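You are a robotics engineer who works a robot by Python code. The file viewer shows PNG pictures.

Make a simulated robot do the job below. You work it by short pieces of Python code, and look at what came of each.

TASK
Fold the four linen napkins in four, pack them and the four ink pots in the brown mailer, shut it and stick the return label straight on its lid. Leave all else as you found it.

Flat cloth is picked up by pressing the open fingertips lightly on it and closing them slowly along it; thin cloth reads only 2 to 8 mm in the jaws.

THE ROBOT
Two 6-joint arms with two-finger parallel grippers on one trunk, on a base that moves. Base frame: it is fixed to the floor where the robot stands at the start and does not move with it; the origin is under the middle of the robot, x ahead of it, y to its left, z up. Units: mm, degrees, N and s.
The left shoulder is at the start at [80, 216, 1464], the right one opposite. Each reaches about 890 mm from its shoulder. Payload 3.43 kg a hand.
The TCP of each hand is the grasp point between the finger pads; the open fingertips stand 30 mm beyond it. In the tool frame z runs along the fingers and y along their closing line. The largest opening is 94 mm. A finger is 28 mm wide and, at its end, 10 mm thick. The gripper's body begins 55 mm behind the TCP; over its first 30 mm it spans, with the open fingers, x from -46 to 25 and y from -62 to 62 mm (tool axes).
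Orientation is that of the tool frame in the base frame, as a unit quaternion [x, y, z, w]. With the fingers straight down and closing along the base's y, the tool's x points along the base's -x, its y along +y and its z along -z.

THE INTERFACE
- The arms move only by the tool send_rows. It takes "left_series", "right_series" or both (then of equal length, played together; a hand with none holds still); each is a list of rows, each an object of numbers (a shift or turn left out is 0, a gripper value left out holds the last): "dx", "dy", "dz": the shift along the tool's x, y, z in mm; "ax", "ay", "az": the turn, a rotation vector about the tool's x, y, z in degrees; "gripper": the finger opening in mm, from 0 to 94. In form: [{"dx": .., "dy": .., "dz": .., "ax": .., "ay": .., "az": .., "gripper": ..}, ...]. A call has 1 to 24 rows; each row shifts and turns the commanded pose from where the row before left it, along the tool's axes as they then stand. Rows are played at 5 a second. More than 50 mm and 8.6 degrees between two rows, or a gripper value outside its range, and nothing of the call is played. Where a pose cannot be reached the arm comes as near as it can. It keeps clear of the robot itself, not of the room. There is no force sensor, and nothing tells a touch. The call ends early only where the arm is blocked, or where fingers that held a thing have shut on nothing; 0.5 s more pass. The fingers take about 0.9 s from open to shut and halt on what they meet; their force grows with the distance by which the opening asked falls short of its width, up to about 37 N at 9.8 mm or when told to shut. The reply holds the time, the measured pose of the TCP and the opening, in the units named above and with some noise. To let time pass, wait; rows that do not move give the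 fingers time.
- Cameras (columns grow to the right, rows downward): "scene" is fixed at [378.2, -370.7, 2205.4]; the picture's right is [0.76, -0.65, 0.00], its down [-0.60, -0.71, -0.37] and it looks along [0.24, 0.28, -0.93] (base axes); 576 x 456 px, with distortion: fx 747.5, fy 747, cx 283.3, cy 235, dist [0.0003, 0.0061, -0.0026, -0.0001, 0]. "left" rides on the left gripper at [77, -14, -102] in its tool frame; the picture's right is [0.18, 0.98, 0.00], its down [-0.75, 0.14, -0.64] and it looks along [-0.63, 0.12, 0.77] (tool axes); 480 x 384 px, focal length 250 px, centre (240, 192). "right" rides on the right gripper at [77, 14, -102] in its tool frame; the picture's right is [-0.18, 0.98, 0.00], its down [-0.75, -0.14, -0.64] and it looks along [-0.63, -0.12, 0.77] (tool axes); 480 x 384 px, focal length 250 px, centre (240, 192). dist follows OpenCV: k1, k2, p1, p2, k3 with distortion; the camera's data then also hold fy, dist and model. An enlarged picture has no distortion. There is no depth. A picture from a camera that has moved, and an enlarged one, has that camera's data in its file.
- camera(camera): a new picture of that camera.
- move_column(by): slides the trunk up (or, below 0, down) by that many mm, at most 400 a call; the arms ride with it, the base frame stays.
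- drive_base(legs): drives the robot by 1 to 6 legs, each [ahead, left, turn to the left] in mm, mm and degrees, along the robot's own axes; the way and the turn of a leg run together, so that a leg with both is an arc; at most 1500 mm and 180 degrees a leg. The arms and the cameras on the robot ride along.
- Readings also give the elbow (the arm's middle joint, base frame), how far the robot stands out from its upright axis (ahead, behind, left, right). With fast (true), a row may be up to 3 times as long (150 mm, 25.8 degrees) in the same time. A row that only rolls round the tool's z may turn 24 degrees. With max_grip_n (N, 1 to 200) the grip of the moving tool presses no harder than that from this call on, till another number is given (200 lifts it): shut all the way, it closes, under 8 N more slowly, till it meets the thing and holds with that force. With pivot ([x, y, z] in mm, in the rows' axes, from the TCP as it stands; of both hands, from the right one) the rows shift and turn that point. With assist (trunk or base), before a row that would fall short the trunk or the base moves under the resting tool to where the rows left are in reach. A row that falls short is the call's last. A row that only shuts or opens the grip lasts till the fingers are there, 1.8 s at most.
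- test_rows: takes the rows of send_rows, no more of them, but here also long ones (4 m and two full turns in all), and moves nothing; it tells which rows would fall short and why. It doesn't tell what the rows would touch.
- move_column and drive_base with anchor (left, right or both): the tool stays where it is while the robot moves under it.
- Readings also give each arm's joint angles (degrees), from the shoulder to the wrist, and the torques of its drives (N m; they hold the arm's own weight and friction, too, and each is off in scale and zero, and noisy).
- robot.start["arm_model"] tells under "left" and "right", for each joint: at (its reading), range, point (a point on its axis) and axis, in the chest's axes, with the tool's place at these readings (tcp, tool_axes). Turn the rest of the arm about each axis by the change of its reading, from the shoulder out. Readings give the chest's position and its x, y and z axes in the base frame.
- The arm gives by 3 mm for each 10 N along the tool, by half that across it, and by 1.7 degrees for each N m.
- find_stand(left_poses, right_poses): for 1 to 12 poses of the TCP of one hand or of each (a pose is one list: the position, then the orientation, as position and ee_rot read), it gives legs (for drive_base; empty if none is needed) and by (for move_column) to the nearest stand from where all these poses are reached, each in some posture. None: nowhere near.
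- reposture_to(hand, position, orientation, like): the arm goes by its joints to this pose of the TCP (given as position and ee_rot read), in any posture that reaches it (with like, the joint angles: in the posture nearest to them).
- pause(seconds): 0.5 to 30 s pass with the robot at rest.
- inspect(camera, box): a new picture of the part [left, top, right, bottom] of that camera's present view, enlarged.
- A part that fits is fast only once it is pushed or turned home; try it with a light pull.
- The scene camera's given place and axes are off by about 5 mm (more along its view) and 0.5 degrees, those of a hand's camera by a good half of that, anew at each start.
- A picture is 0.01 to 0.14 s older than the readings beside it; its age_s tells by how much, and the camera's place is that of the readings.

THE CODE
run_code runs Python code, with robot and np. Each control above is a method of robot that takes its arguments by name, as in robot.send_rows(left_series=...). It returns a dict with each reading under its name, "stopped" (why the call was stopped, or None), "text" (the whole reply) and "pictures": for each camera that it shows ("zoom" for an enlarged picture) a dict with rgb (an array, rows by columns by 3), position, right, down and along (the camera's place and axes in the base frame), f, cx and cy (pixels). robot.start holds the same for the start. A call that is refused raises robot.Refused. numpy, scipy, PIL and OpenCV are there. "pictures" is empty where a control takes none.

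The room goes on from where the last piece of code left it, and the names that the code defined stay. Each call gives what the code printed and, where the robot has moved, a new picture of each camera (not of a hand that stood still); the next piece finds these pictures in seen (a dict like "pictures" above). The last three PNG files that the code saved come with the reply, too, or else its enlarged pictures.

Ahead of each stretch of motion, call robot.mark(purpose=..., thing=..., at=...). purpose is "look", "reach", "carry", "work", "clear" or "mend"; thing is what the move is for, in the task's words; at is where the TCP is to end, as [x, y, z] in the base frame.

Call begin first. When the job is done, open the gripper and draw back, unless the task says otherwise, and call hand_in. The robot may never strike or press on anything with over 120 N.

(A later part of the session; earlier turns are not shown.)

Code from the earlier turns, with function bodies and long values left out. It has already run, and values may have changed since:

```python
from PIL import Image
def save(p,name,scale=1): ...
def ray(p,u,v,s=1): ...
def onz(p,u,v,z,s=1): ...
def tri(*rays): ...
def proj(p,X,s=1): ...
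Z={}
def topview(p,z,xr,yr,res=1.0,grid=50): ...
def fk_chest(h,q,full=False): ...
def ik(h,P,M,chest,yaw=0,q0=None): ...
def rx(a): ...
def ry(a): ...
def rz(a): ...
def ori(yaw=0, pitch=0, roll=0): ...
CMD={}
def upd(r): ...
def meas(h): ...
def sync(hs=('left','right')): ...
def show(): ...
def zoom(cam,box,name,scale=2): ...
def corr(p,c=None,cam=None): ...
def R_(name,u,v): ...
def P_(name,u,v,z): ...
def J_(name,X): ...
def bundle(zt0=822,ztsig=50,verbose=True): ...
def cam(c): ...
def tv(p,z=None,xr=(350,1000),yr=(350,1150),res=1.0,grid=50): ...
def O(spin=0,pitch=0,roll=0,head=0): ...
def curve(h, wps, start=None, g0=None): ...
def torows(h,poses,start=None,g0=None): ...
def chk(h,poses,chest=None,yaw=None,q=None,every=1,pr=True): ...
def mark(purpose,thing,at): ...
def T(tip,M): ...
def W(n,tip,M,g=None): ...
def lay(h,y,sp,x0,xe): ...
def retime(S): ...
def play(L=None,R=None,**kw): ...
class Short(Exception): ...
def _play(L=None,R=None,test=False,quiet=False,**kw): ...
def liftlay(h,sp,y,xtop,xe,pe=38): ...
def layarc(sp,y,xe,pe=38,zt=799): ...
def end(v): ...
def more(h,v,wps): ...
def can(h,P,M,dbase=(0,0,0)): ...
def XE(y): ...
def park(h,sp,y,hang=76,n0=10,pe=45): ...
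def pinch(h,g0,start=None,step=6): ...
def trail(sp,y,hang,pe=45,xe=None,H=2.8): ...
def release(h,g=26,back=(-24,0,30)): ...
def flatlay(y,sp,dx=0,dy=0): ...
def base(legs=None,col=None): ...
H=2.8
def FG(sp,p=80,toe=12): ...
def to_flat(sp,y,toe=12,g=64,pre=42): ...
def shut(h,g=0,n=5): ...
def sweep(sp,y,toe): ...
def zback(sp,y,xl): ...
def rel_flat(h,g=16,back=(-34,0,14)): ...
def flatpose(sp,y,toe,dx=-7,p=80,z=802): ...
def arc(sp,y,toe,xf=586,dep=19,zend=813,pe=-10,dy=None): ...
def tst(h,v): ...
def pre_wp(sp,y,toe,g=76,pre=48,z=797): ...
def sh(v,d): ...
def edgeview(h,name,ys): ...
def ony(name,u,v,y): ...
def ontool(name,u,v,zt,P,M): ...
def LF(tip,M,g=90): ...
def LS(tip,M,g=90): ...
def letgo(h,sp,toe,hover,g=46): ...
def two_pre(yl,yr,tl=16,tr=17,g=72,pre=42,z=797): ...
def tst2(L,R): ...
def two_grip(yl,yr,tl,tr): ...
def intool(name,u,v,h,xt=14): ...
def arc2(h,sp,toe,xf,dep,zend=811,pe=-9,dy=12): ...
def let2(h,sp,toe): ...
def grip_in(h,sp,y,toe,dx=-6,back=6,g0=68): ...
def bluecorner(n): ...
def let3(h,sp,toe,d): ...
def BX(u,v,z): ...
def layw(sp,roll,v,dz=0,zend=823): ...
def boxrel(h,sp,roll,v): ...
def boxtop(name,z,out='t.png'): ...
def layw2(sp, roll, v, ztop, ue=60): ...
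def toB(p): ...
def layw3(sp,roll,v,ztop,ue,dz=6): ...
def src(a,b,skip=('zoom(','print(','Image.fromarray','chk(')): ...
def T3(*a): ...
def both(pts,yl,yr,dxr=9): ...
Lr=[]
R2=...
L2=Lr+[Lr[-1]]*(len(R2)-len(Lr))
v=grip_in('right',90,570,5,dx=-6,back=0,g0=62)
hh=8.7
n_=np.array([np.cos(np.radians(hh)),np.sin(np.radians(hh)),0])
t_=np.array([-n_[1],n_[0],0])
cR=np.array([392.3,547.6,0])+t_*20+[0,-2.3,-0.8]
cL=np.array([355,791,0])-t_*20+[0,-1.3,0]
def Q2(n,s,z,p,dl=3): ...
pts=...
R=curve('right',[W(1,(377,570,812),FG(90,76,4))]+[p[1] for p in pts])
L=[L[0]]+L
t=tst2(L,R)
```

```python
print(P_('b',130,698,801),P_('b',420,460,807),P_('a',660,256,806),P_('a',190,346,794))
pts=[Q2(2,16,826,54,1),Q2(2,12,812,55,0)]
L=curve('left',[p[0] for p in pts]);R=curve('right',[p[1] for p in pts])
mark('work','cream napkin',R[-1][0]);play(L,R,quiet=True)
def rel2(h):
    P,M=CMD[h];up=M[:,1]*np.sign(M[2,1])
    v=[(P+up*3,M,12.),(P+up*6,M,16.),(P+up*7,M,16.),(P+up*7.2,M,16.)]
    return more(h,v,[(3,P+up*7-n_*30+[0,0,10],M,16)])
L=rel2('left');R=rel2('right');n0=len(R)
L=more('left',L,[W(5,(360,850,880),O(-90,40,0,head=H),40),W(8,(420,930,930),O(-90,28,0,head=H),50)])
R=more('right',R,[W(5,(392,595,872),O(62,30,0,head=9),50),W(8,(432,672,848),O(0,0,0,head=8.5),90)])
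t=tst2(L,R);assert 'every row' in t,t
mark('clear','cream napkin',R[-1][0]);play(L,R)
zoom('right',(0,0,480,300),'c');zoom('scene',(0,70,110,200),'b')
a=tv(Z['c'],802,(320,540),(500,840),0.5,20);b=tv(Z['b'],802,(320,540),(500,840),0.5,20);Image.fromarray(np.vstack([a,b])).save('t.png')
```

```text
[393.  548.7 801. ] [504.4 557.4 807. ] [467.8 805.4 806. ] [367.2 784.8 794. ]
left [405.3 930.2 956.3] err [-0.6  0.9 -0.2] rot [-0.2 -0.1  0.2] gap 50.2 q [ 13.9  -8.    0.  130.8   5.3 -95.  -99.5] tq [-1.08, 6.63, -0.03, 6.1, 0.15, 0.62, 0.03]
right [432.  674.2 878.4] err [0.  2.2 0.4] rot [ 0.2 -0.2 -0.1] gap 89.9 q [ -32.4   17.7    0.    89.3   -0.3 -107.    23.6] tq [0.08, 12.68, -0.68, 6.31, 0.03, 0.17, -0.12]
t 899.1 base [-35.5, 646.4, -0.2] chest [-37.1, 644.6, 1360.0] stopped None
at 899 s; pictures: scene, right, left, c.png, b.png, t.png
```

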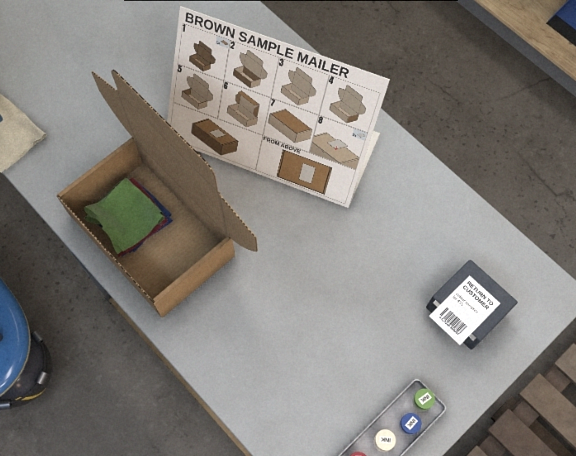

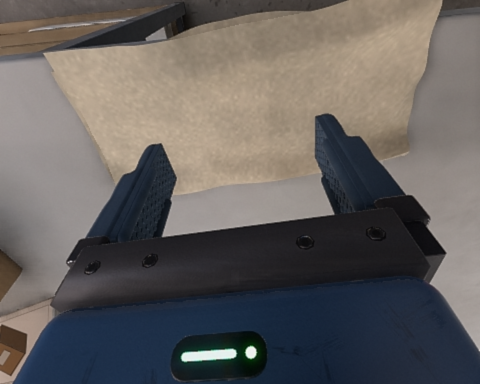

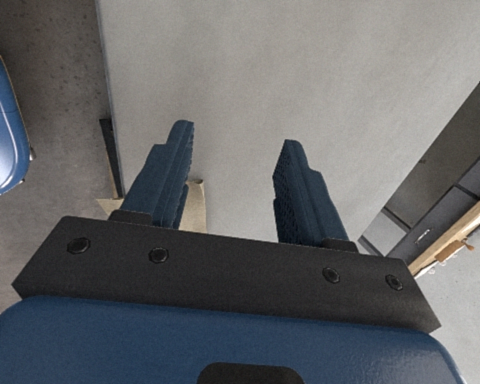

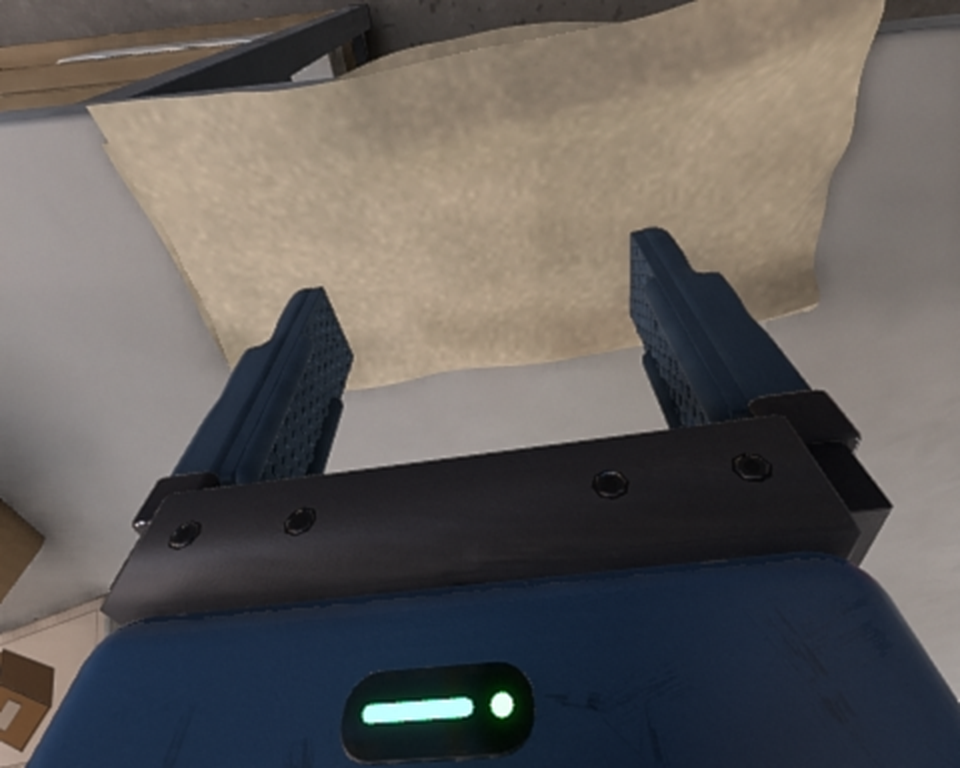

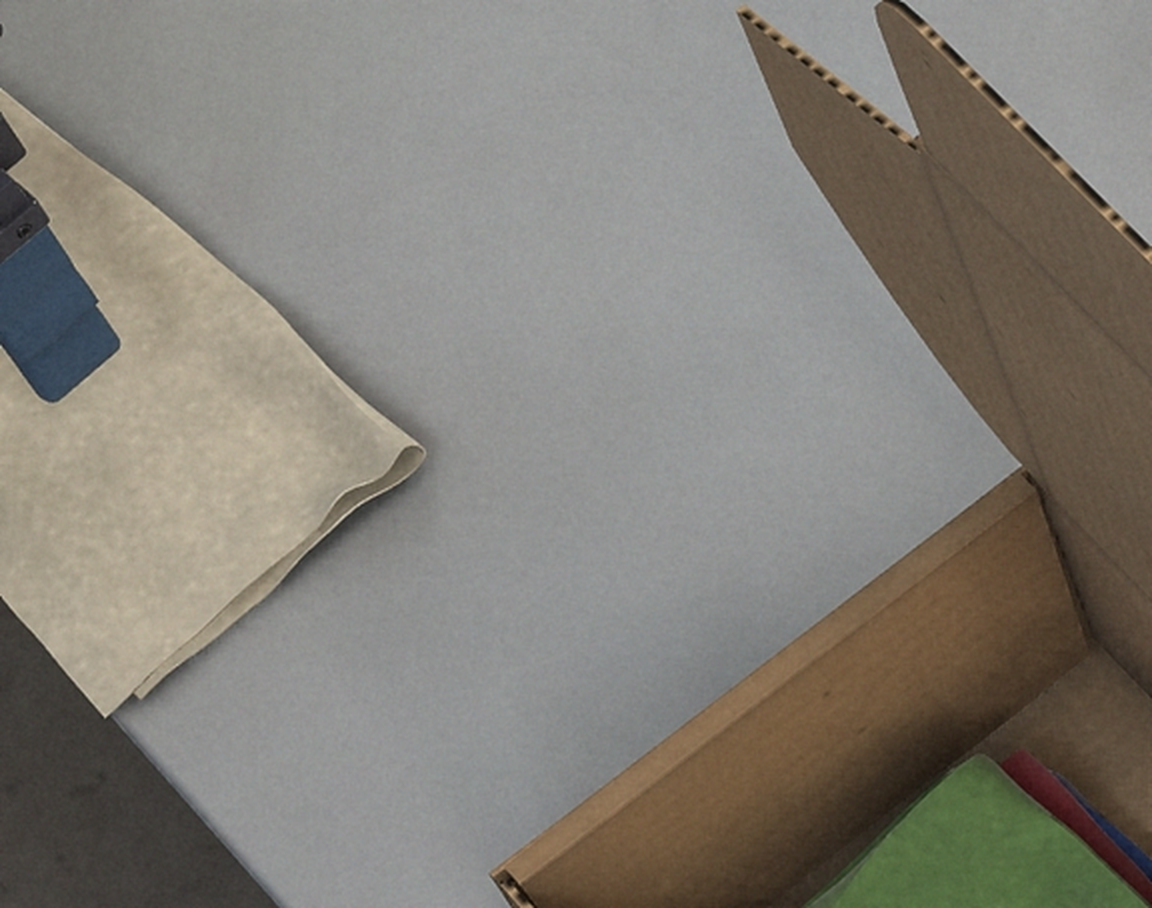

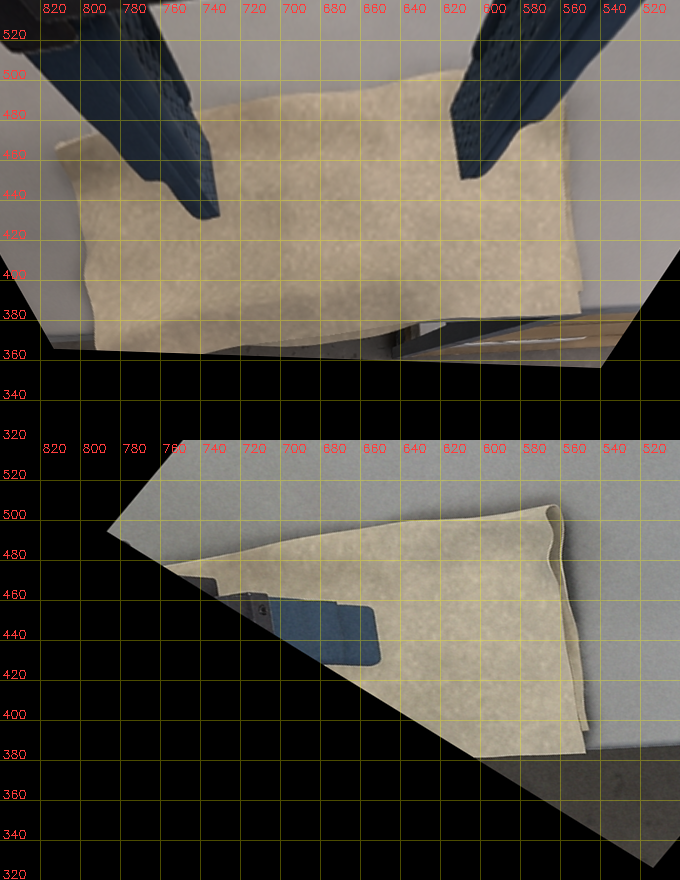

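```python
z0=828.9
R=curve('right',[(3,(431,675,838),None,90),(2,(431,675,z0),None,90),(1,(431,675,z0-0.1),None,90)])
R2=more('right',R,[(4,(478,664,z0),O(16),None),(5,(502,634,z0),O(50),None),(5,(497,604,z0),O(84),None),(3,(484.5,592,z0),O(93.3),None)])
R3=more('right',R2,[(1,(484.5,592,830),None,None),W(2,(477,592,826),O(90,3,head=H),82)]+pre_wp(90,587,6,g=72,pre=42,z=799))
chk('right',R3);t=tst('right',R3);assert 'every row' in t,t
mark('reach','cream napkin',R[-1][0]);play(None,R,quiet=True)
mark('work','cream napkin',R2[-1][0]);play(None,R3[len(R):])
edgeview('right','c',(527,557,587,617,647));zoom('scene',(0,60,130,200),'b')
b=tv(Z['b'],802,(330,650),(480,720),0.4,20);Image.fromarray(b).save('t.png')
```

```text
right ik err max 0.0 at 33 min [ -59.1  -29.9   69.5  -94.8 -103.9  -73.1] max [-20.4  24.8 123.1   0.  -45.   23.8] end [-59.1 -26.6  91.5 -94.8 -48.5  23.5]
left [406.1 930.6 955.6] err [ 0.2  1.3 -0.9] rot [-0.3 -0.   0. ] gap 50.2 q [ 13.9  -8.    0.  130.7   5.3 -94.9 -99.5] tq [-0.59, 7.02, -0.28, 6.08, 0.13, 0.56, -0.06]
right [313.7 585.3 805.7] err [ 0.5  2.9 -0. ] rot [ 0.4 -0.2 -0.1] gap 71.9 q [-59.6 -26.4   0.   91.3 -95.  -49.   23.8] tq [0.39, -0.84, -0.71, 5.91, -0.78, -0.23, -0.15]
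t 907.8 base [-35.5, 646.4, -0.2] chest [-36.5, 644.9, 1359.9] stopped None
at 908 s; pictures: scene, right, c.png, b.png, t.png
```

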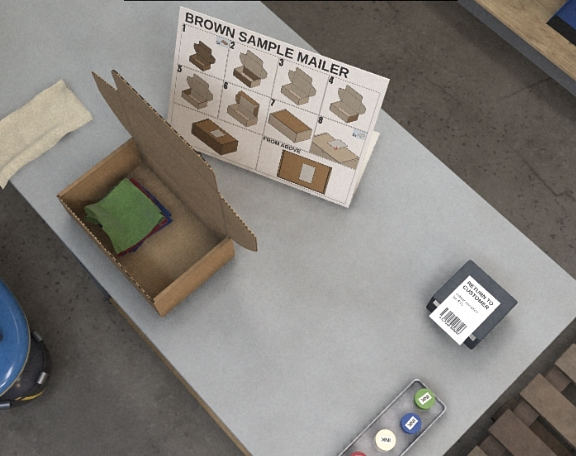

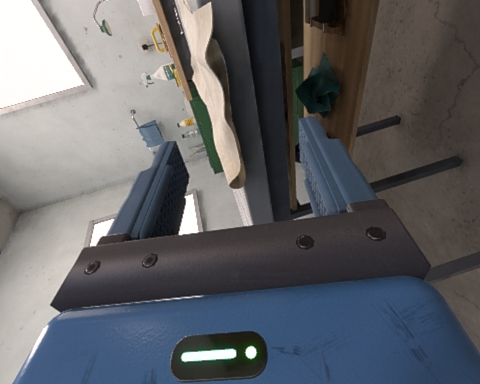

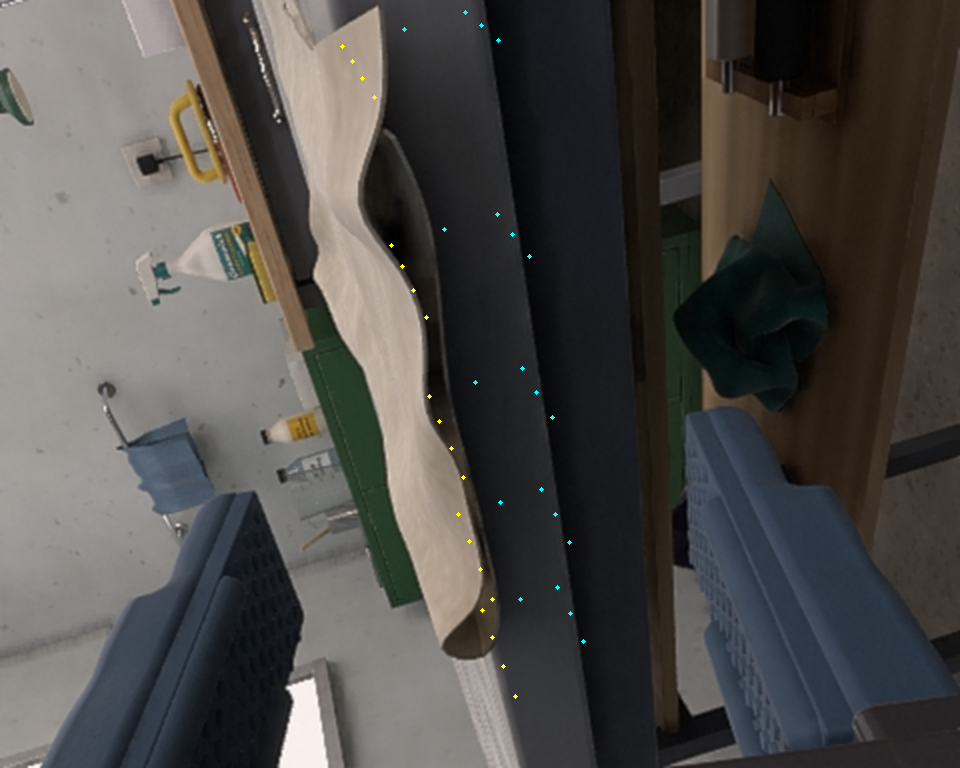

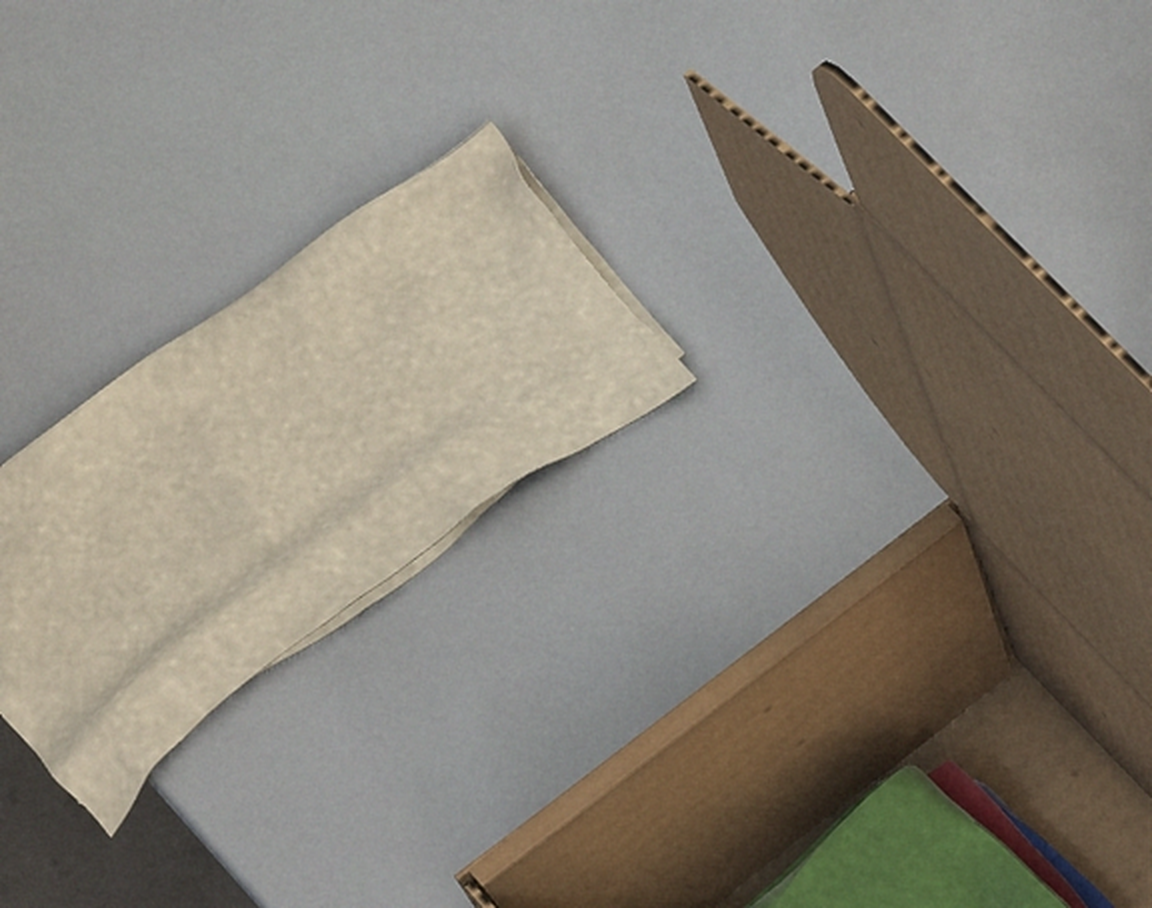

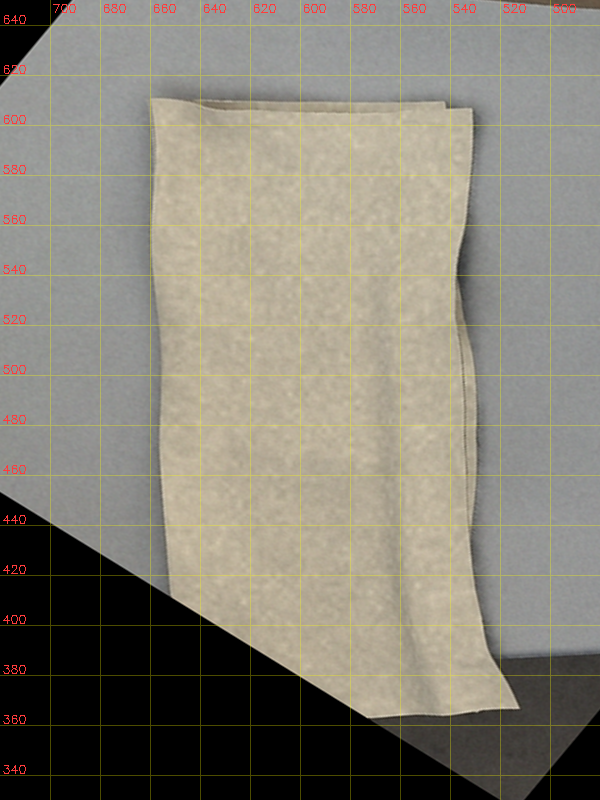

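```python
v=grip_in('right',90,583,6,dx=-6,back=0,g0=62)
mark('reach','cream napkin',v[-1][0])
play(None,v)
zoom('right',(150,0,330,190),'c')
for pe in (-8,-12,-15):
    R=curve('right',arc2('right',90,6,607,16,zend=815,pe=pe,dy=10));Q,E=chk('right',R);print(tst('right',R))
```

```text
left [405.9 930.7 955.6] err [-0.   1.4 -0.9] rot [-0.3 -0.   0. ] gap 50.2 q [ 13.9  -8.    0.  130.7   5.3 -94.9 -99.5] tq [-0.83, 7.65, -0.04, 5.84, 0.15, 0.55, -0.03]
right [349.6 580.7 806.7] err [0.6 2.3 0.5] rot [ 0.3 -0.2 -0.5] gap 2.2 q [ -48.2  -23.3    0.    87.5 -106.5  -40.4   29.6] tq [-0.13, -0.71, -0.69, 4.45, -0.36, -0.22, -0.07]
t 911.8 base [-35.5, 646.4, -0.2] chest [-36.7, 644.9, 1359.9] stopped None
right ik err max 0.0 at 14 min [ -46.7  -26.7   33.2  -93.2 -103.5  -79.6] max [-13.9  46.7 121.5   7.4 -34.   16.5] end [-13.9  46.7  33.2   7.4 -86.6 -79.6]
every row is in reach
right ik err max 3.0 at 17 min [ -46.7  -26.7   12.5  -93.2 -103.5  -80.9] max [-13.6  56.7 121.5   8.2 -34.   16.5] end [-13.6  56.7  12.5   8.2 -79.4 -80.9]
every row is in reach
right ik err max 11.3 at 17 min [ -46.7  -26.7   12.5  -93.2 -103.5  -80.8] max [-13.4  57.4 121.5   8.6 -34.   16.5] end [-13.4  56.8  12.5   8.6 -80.8 -80.8]
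right hand would fall short: row 18 (row 18: the arm is stretched; short by 10.0 mm and 2.0 degrees; the last pose is in reach with the trunk moved by -50.0 mm; with assist the robot looks for a place from which the rows are in re
at 912 s; pictures: scene, right, c.png
```

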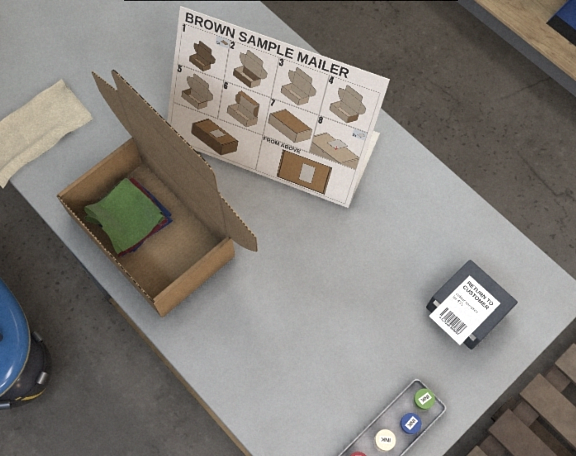

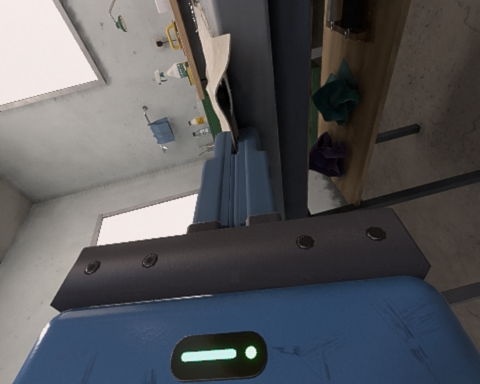

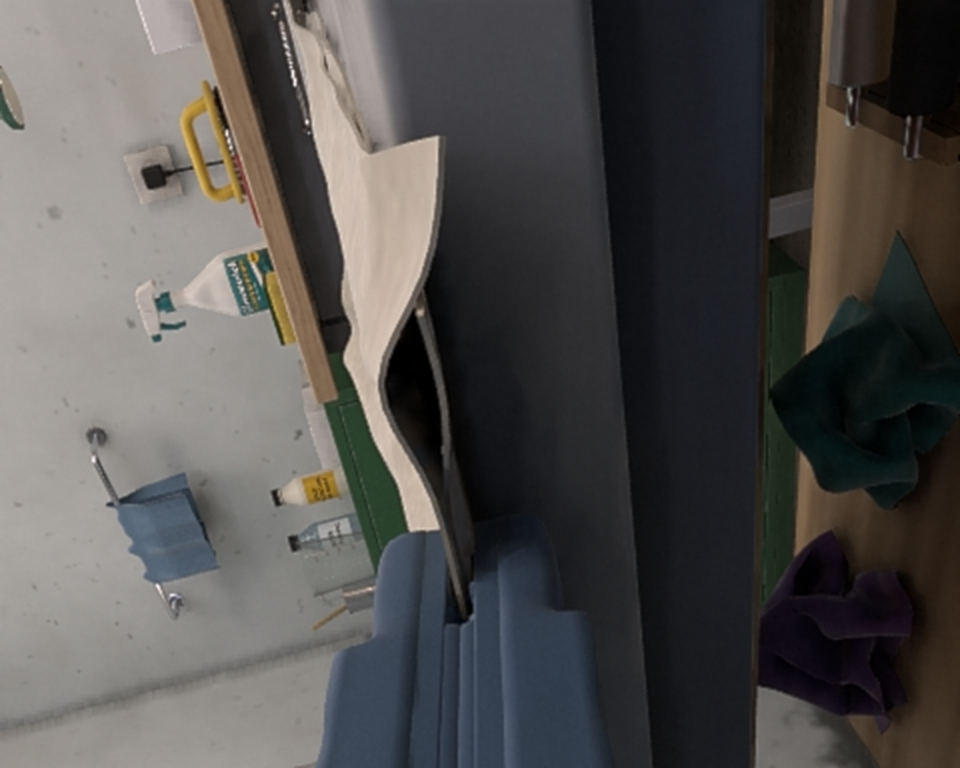

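```python
R=curve('right',arc2('right',90,6,607,22,zend=815,pe=-10,dy=12))
t=tst('right',R);assert 'every row' in t,t
mark('work','cream napkin',R[-1][0])
play(None,R)
zoom('right',(90,0,420,260),'c');zoom('scene',(0,60,130,200),'b');zoom('left',(140,120,340,250),'a')
```

```text
left [406.1 930.6 955.5] err [ 0.2  1.3 -1. ] rot [-0.2 -0.   0. ] gap 50.2 q [ 13.9  -8.    0.  130.7   5.3 -94.9 -99.5] tq [-0.74, 7.72, -0.89, 5.71, 0.17, 0.5, -0.13]
right [587.1 594.8 845.1] err [0.8 2.7 0.7] rot [0.1 0.1 0.1] gap 2.2 q [-14.2  47.9   0.   30.8   7.7 -87.3 -79. ] tq [-0.47, 19.23, -0.75, 5.72, 0.09, -0.19, -0.03]
t 916.0 base [-35.5, 646.4, -0.2] chest [-36.5, 644.8, 1359.9] stopped None
at 916 s; pictures: scene, right, c.png, b.png, a.png
```

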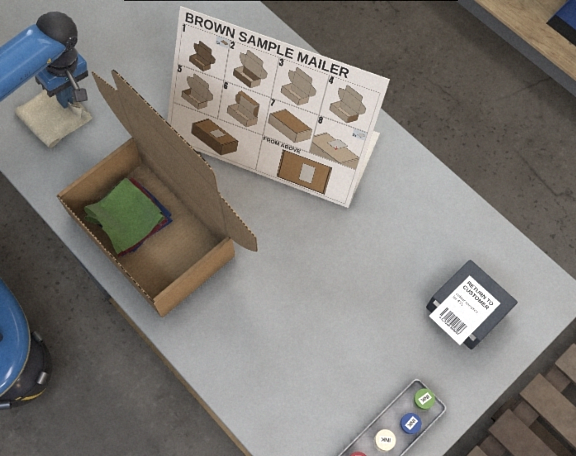

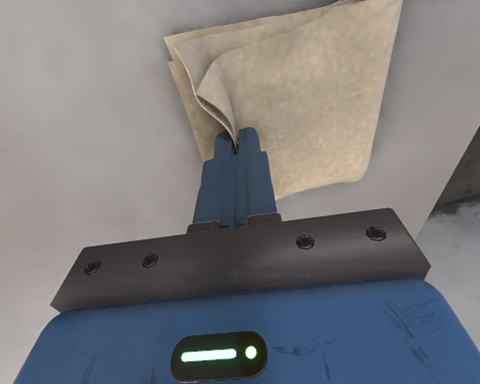

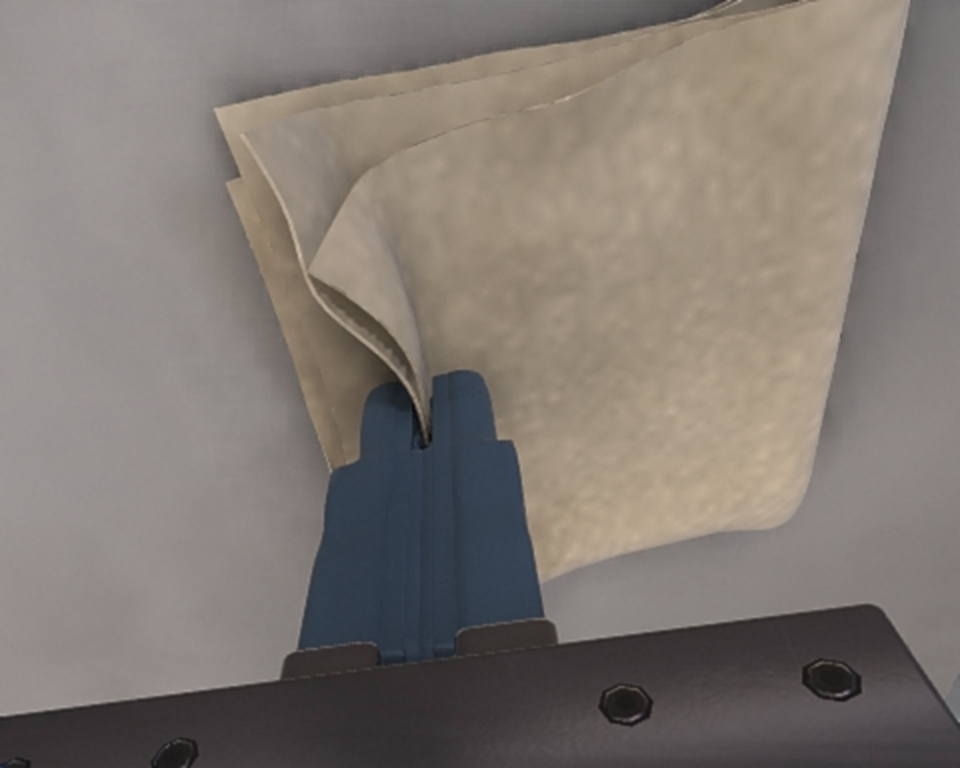

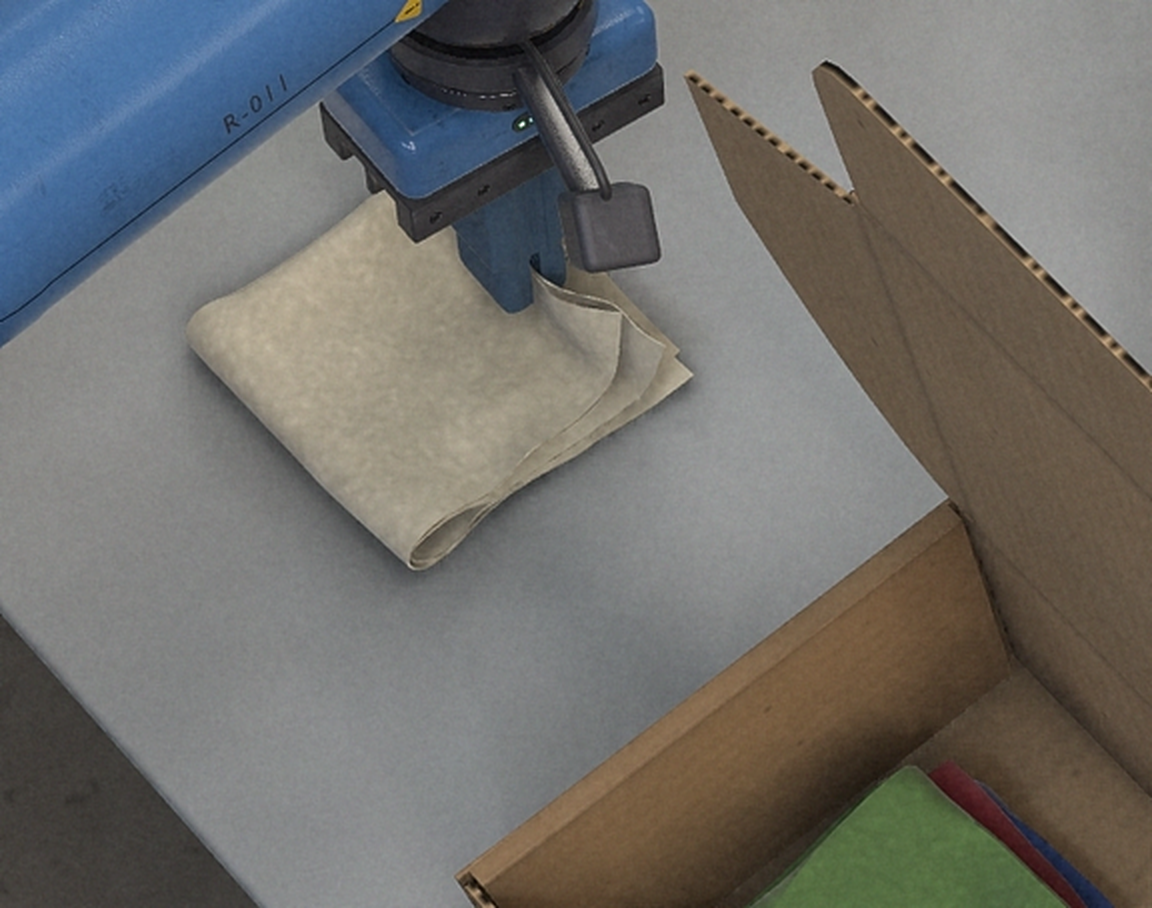

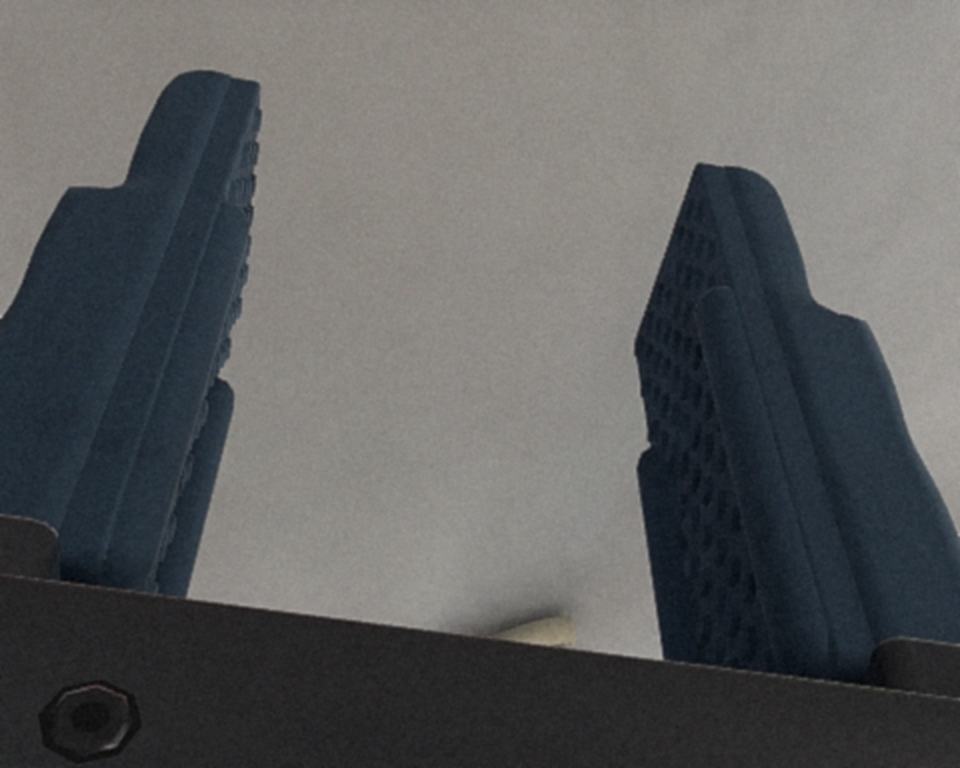

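```python
R=letgo('right',90,6,(562,593,848),g=46)
t=tst('right',R);assert 'every row' in t,t
mark('clear','cream napkin',R[-1][0])
play(None,R)
zoom('right',(90,0,420,260),'c');zoom('scene',(0,60,130,200),'b')
b=tv(Z['c'],804,(440,650),(490,700),0.3,20);Image.fromarray(b).save('t.png')
```

```text
left [406.  930.6 955.6] err [ 0.1  1.3 -0.9] rot [-0.3 -0.   0. ] gap 50.2 q [ 13.9  -8.    0.  130.7   5.3 -94.9 -99.5] tq [-0.99, 7.0, -0.24, 5.66, 0.12, 0.61, 0.01]
right [562.3 595.5 878.2] err [0.3 2.5 0.2] rot [ 0.4 -0.1 -0.2] gap 44.4 q [-17.8  32.1   0.   66.4   0.  -98.1 -75.3] tq [-0.1, 17.54, -0.7, 5.89, 0.09, 0.15, -0.12]
t 919.7 base [-35.5, 646.4, -0.2] chest [-36.6, 644.8, 1359.9] stopped None
at 920 s; pictures: scene, right, c.png, b.png, t.png
```

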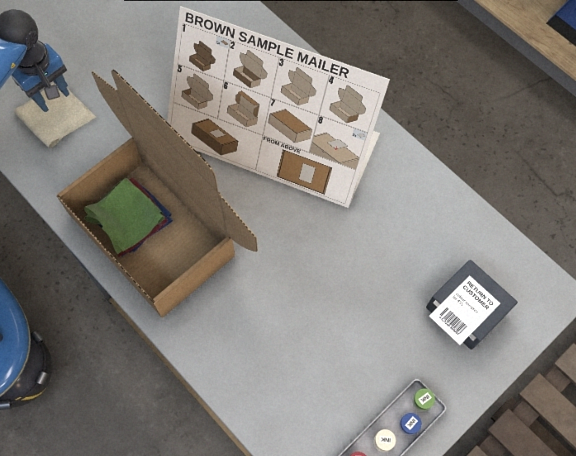

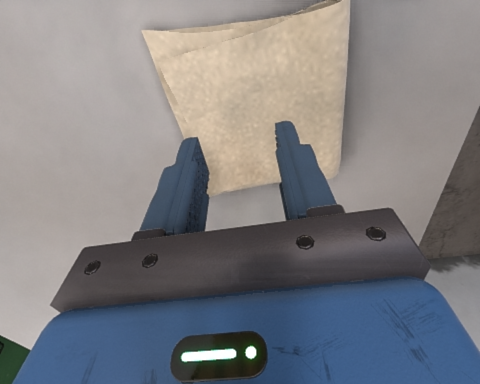

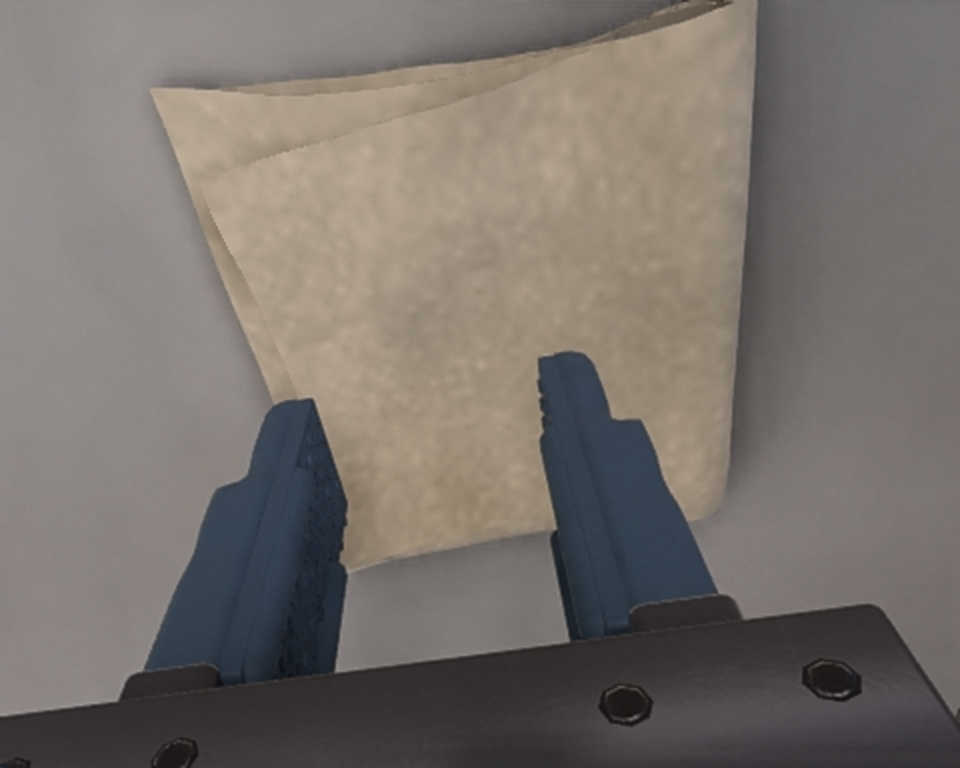

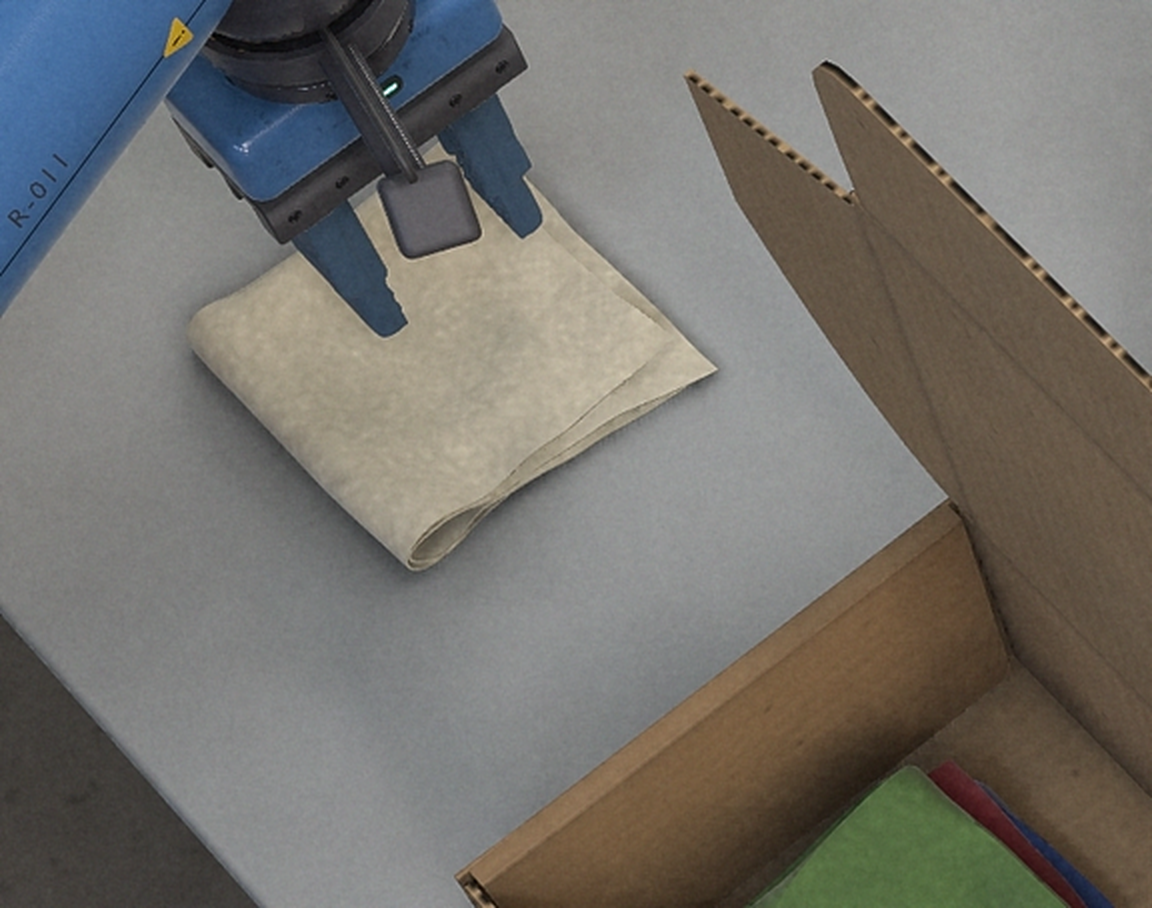

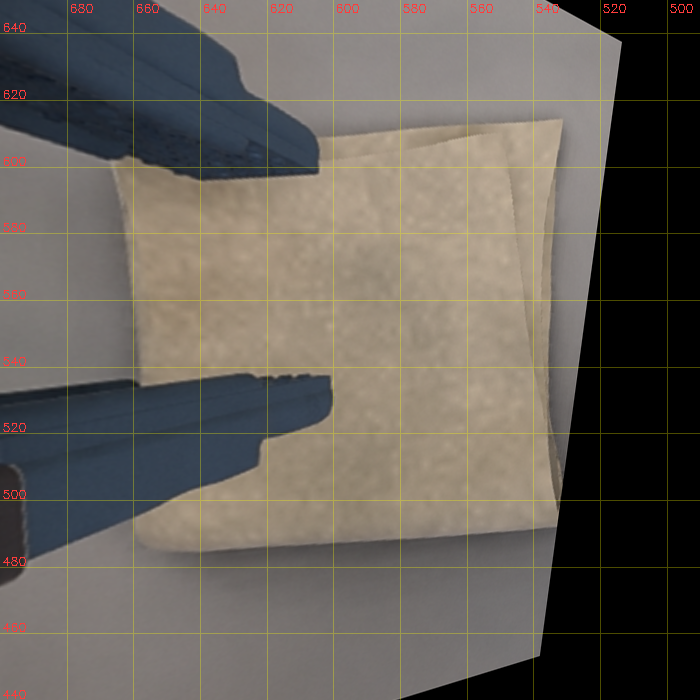

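```python
z0=830.0
R=curve('right',[(3,(562,593,838),O(90,head=H),46),(2,(562,593,z0),None,46),(1,(562,593,z0-0.1),None,46)])
R2=more('right',R,[(9,(425,589,z0),O(90,head=H-0.8),None)])
R3=more('right',R2,[(1,(425,589,831.5),None,None),W(2,(420,589,832),O(90,3,head=H),52),W(4,(XE(590)-22,590,864),O(90,24,3,head=H),60),W(4,(XE(590)-52,590,848),O(90,52,6,head=H),70),W(4,(XE(590)-50,590,800),FG(90,76,8),76)])
chk('right',R3);t=tst('right',R3);assert 'every row' in t,t
mark('reach','cream napkin',R[-1][0]);play(None,R,quiet=True)
mark('carry','cream napkin',R2[-1][0]);play(None,R3[len(R):])
edgeview('right','c',(530,560,592,622,652));zoom('scene',(0,100,110,220),'b')
```

```text
right ik err max 0.0 at 25 min [ -60.3  -31.3   56.4  -93.8 -104.8  -75.3] max [-17.7  32.9 125.8   0.  -44.9  23. ] end [-60.3 -28.   93.3 -93.8 -47.3  23. ]
left [406.1 930.6 955.6] err [ 0.2  1.3 -0.9] rot [-0.3 -0.   0. ] gap 50.2 q [ 13.9  -8.    0.  130.7   5.3 -94.9 -99.5] tq [-0.79, 6.49, 0.12, 5.53, 0.21, 0.56, 0.11]
right [306.4 587.1 806.8] err [ 1.1  2.7 -0.4] rot [ 0.1  0.  -0.4] gap 74.5 q [-60.6 -27.7   0.   93.  -93.6 -47.7  22.6] tq [-0.58, -1.5, -0.68, 5.61, -0.89, -0.39, -0.08]
t 926.7 base [-35.5, 646.4, -0.2] chest [-36.6, 644.9, 1359.9] stopped None
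at 927 s; pictures: scene, right, c.png, b.png
```

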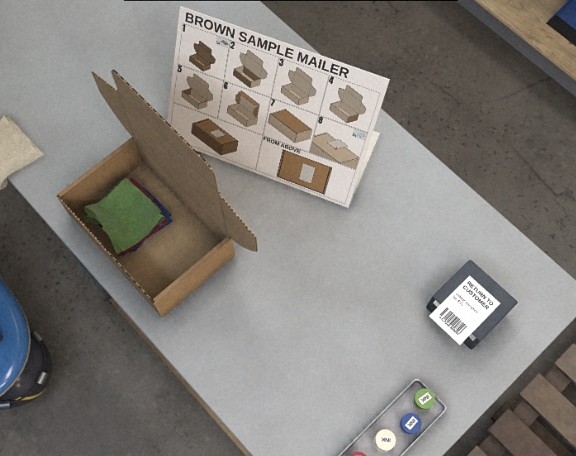

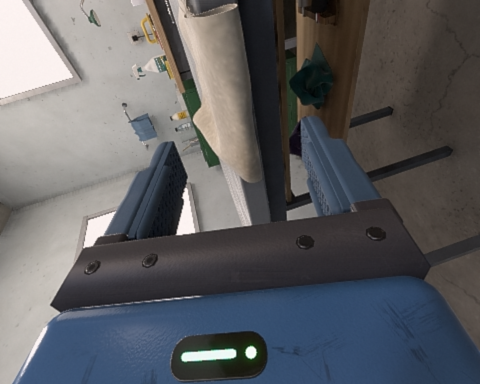

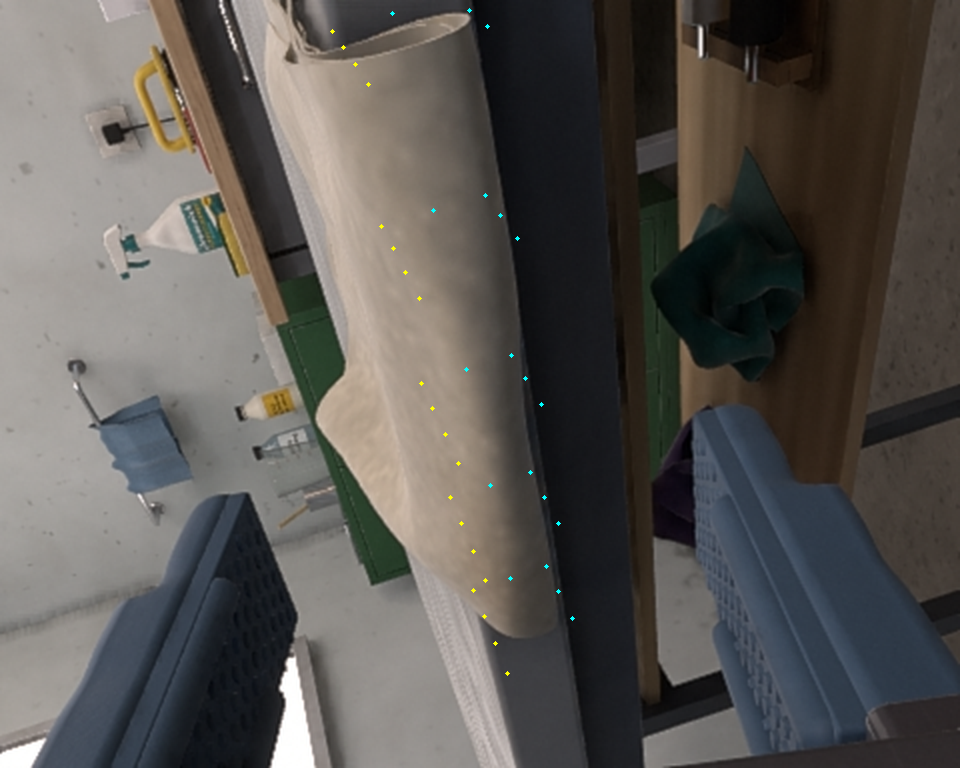

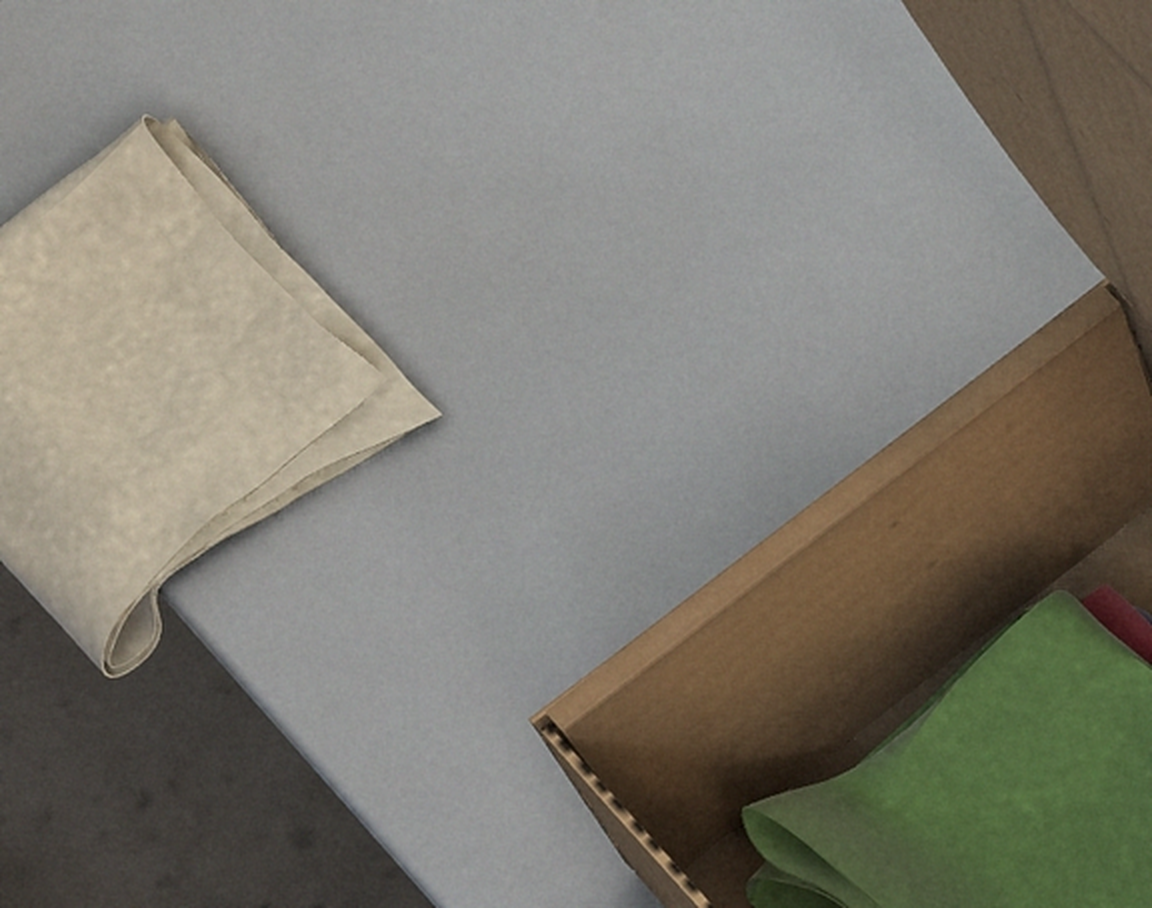

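```python
v=grip_in('right',90,590,8,dx=-6,back=0,g0=72)
mark('reach','cream napkin',v[-1][0])
play(None,v)
zoom('right',(150,0,330,200),'c');zoom('scene',(0,100,110,220),'b')
```

```text
left [406.1 930.6 955.6] err [ 0.2  1.3 -0.9] rot [-0.3 -0.   0. ] gap 50.2 q [ 13.9  -8.    0.  130.7   5.3 -94.9 -99.5] tq [-1.07, 7.14, -0.19, 6.25, 0.19, 0.55, 0.02]
right [350.  586.5 806.5] err [1.1 2.1 0.3] rot [ 0.2 -0.1 -0.1] gap 5.4 q [ -47.6  -23.3    0.    87.5 -108.2  -38.2   31.1] tq [-0.06, 0.43, -0.74, 5.86, -0.66, -0.48, -0.1]
t 931.0 base [-35.5, 646.4, -0.2] chest [-36.5, 644.8, 1359.9] stopped None
at 931 s; pictures: scene, right, c.png, b.png
```

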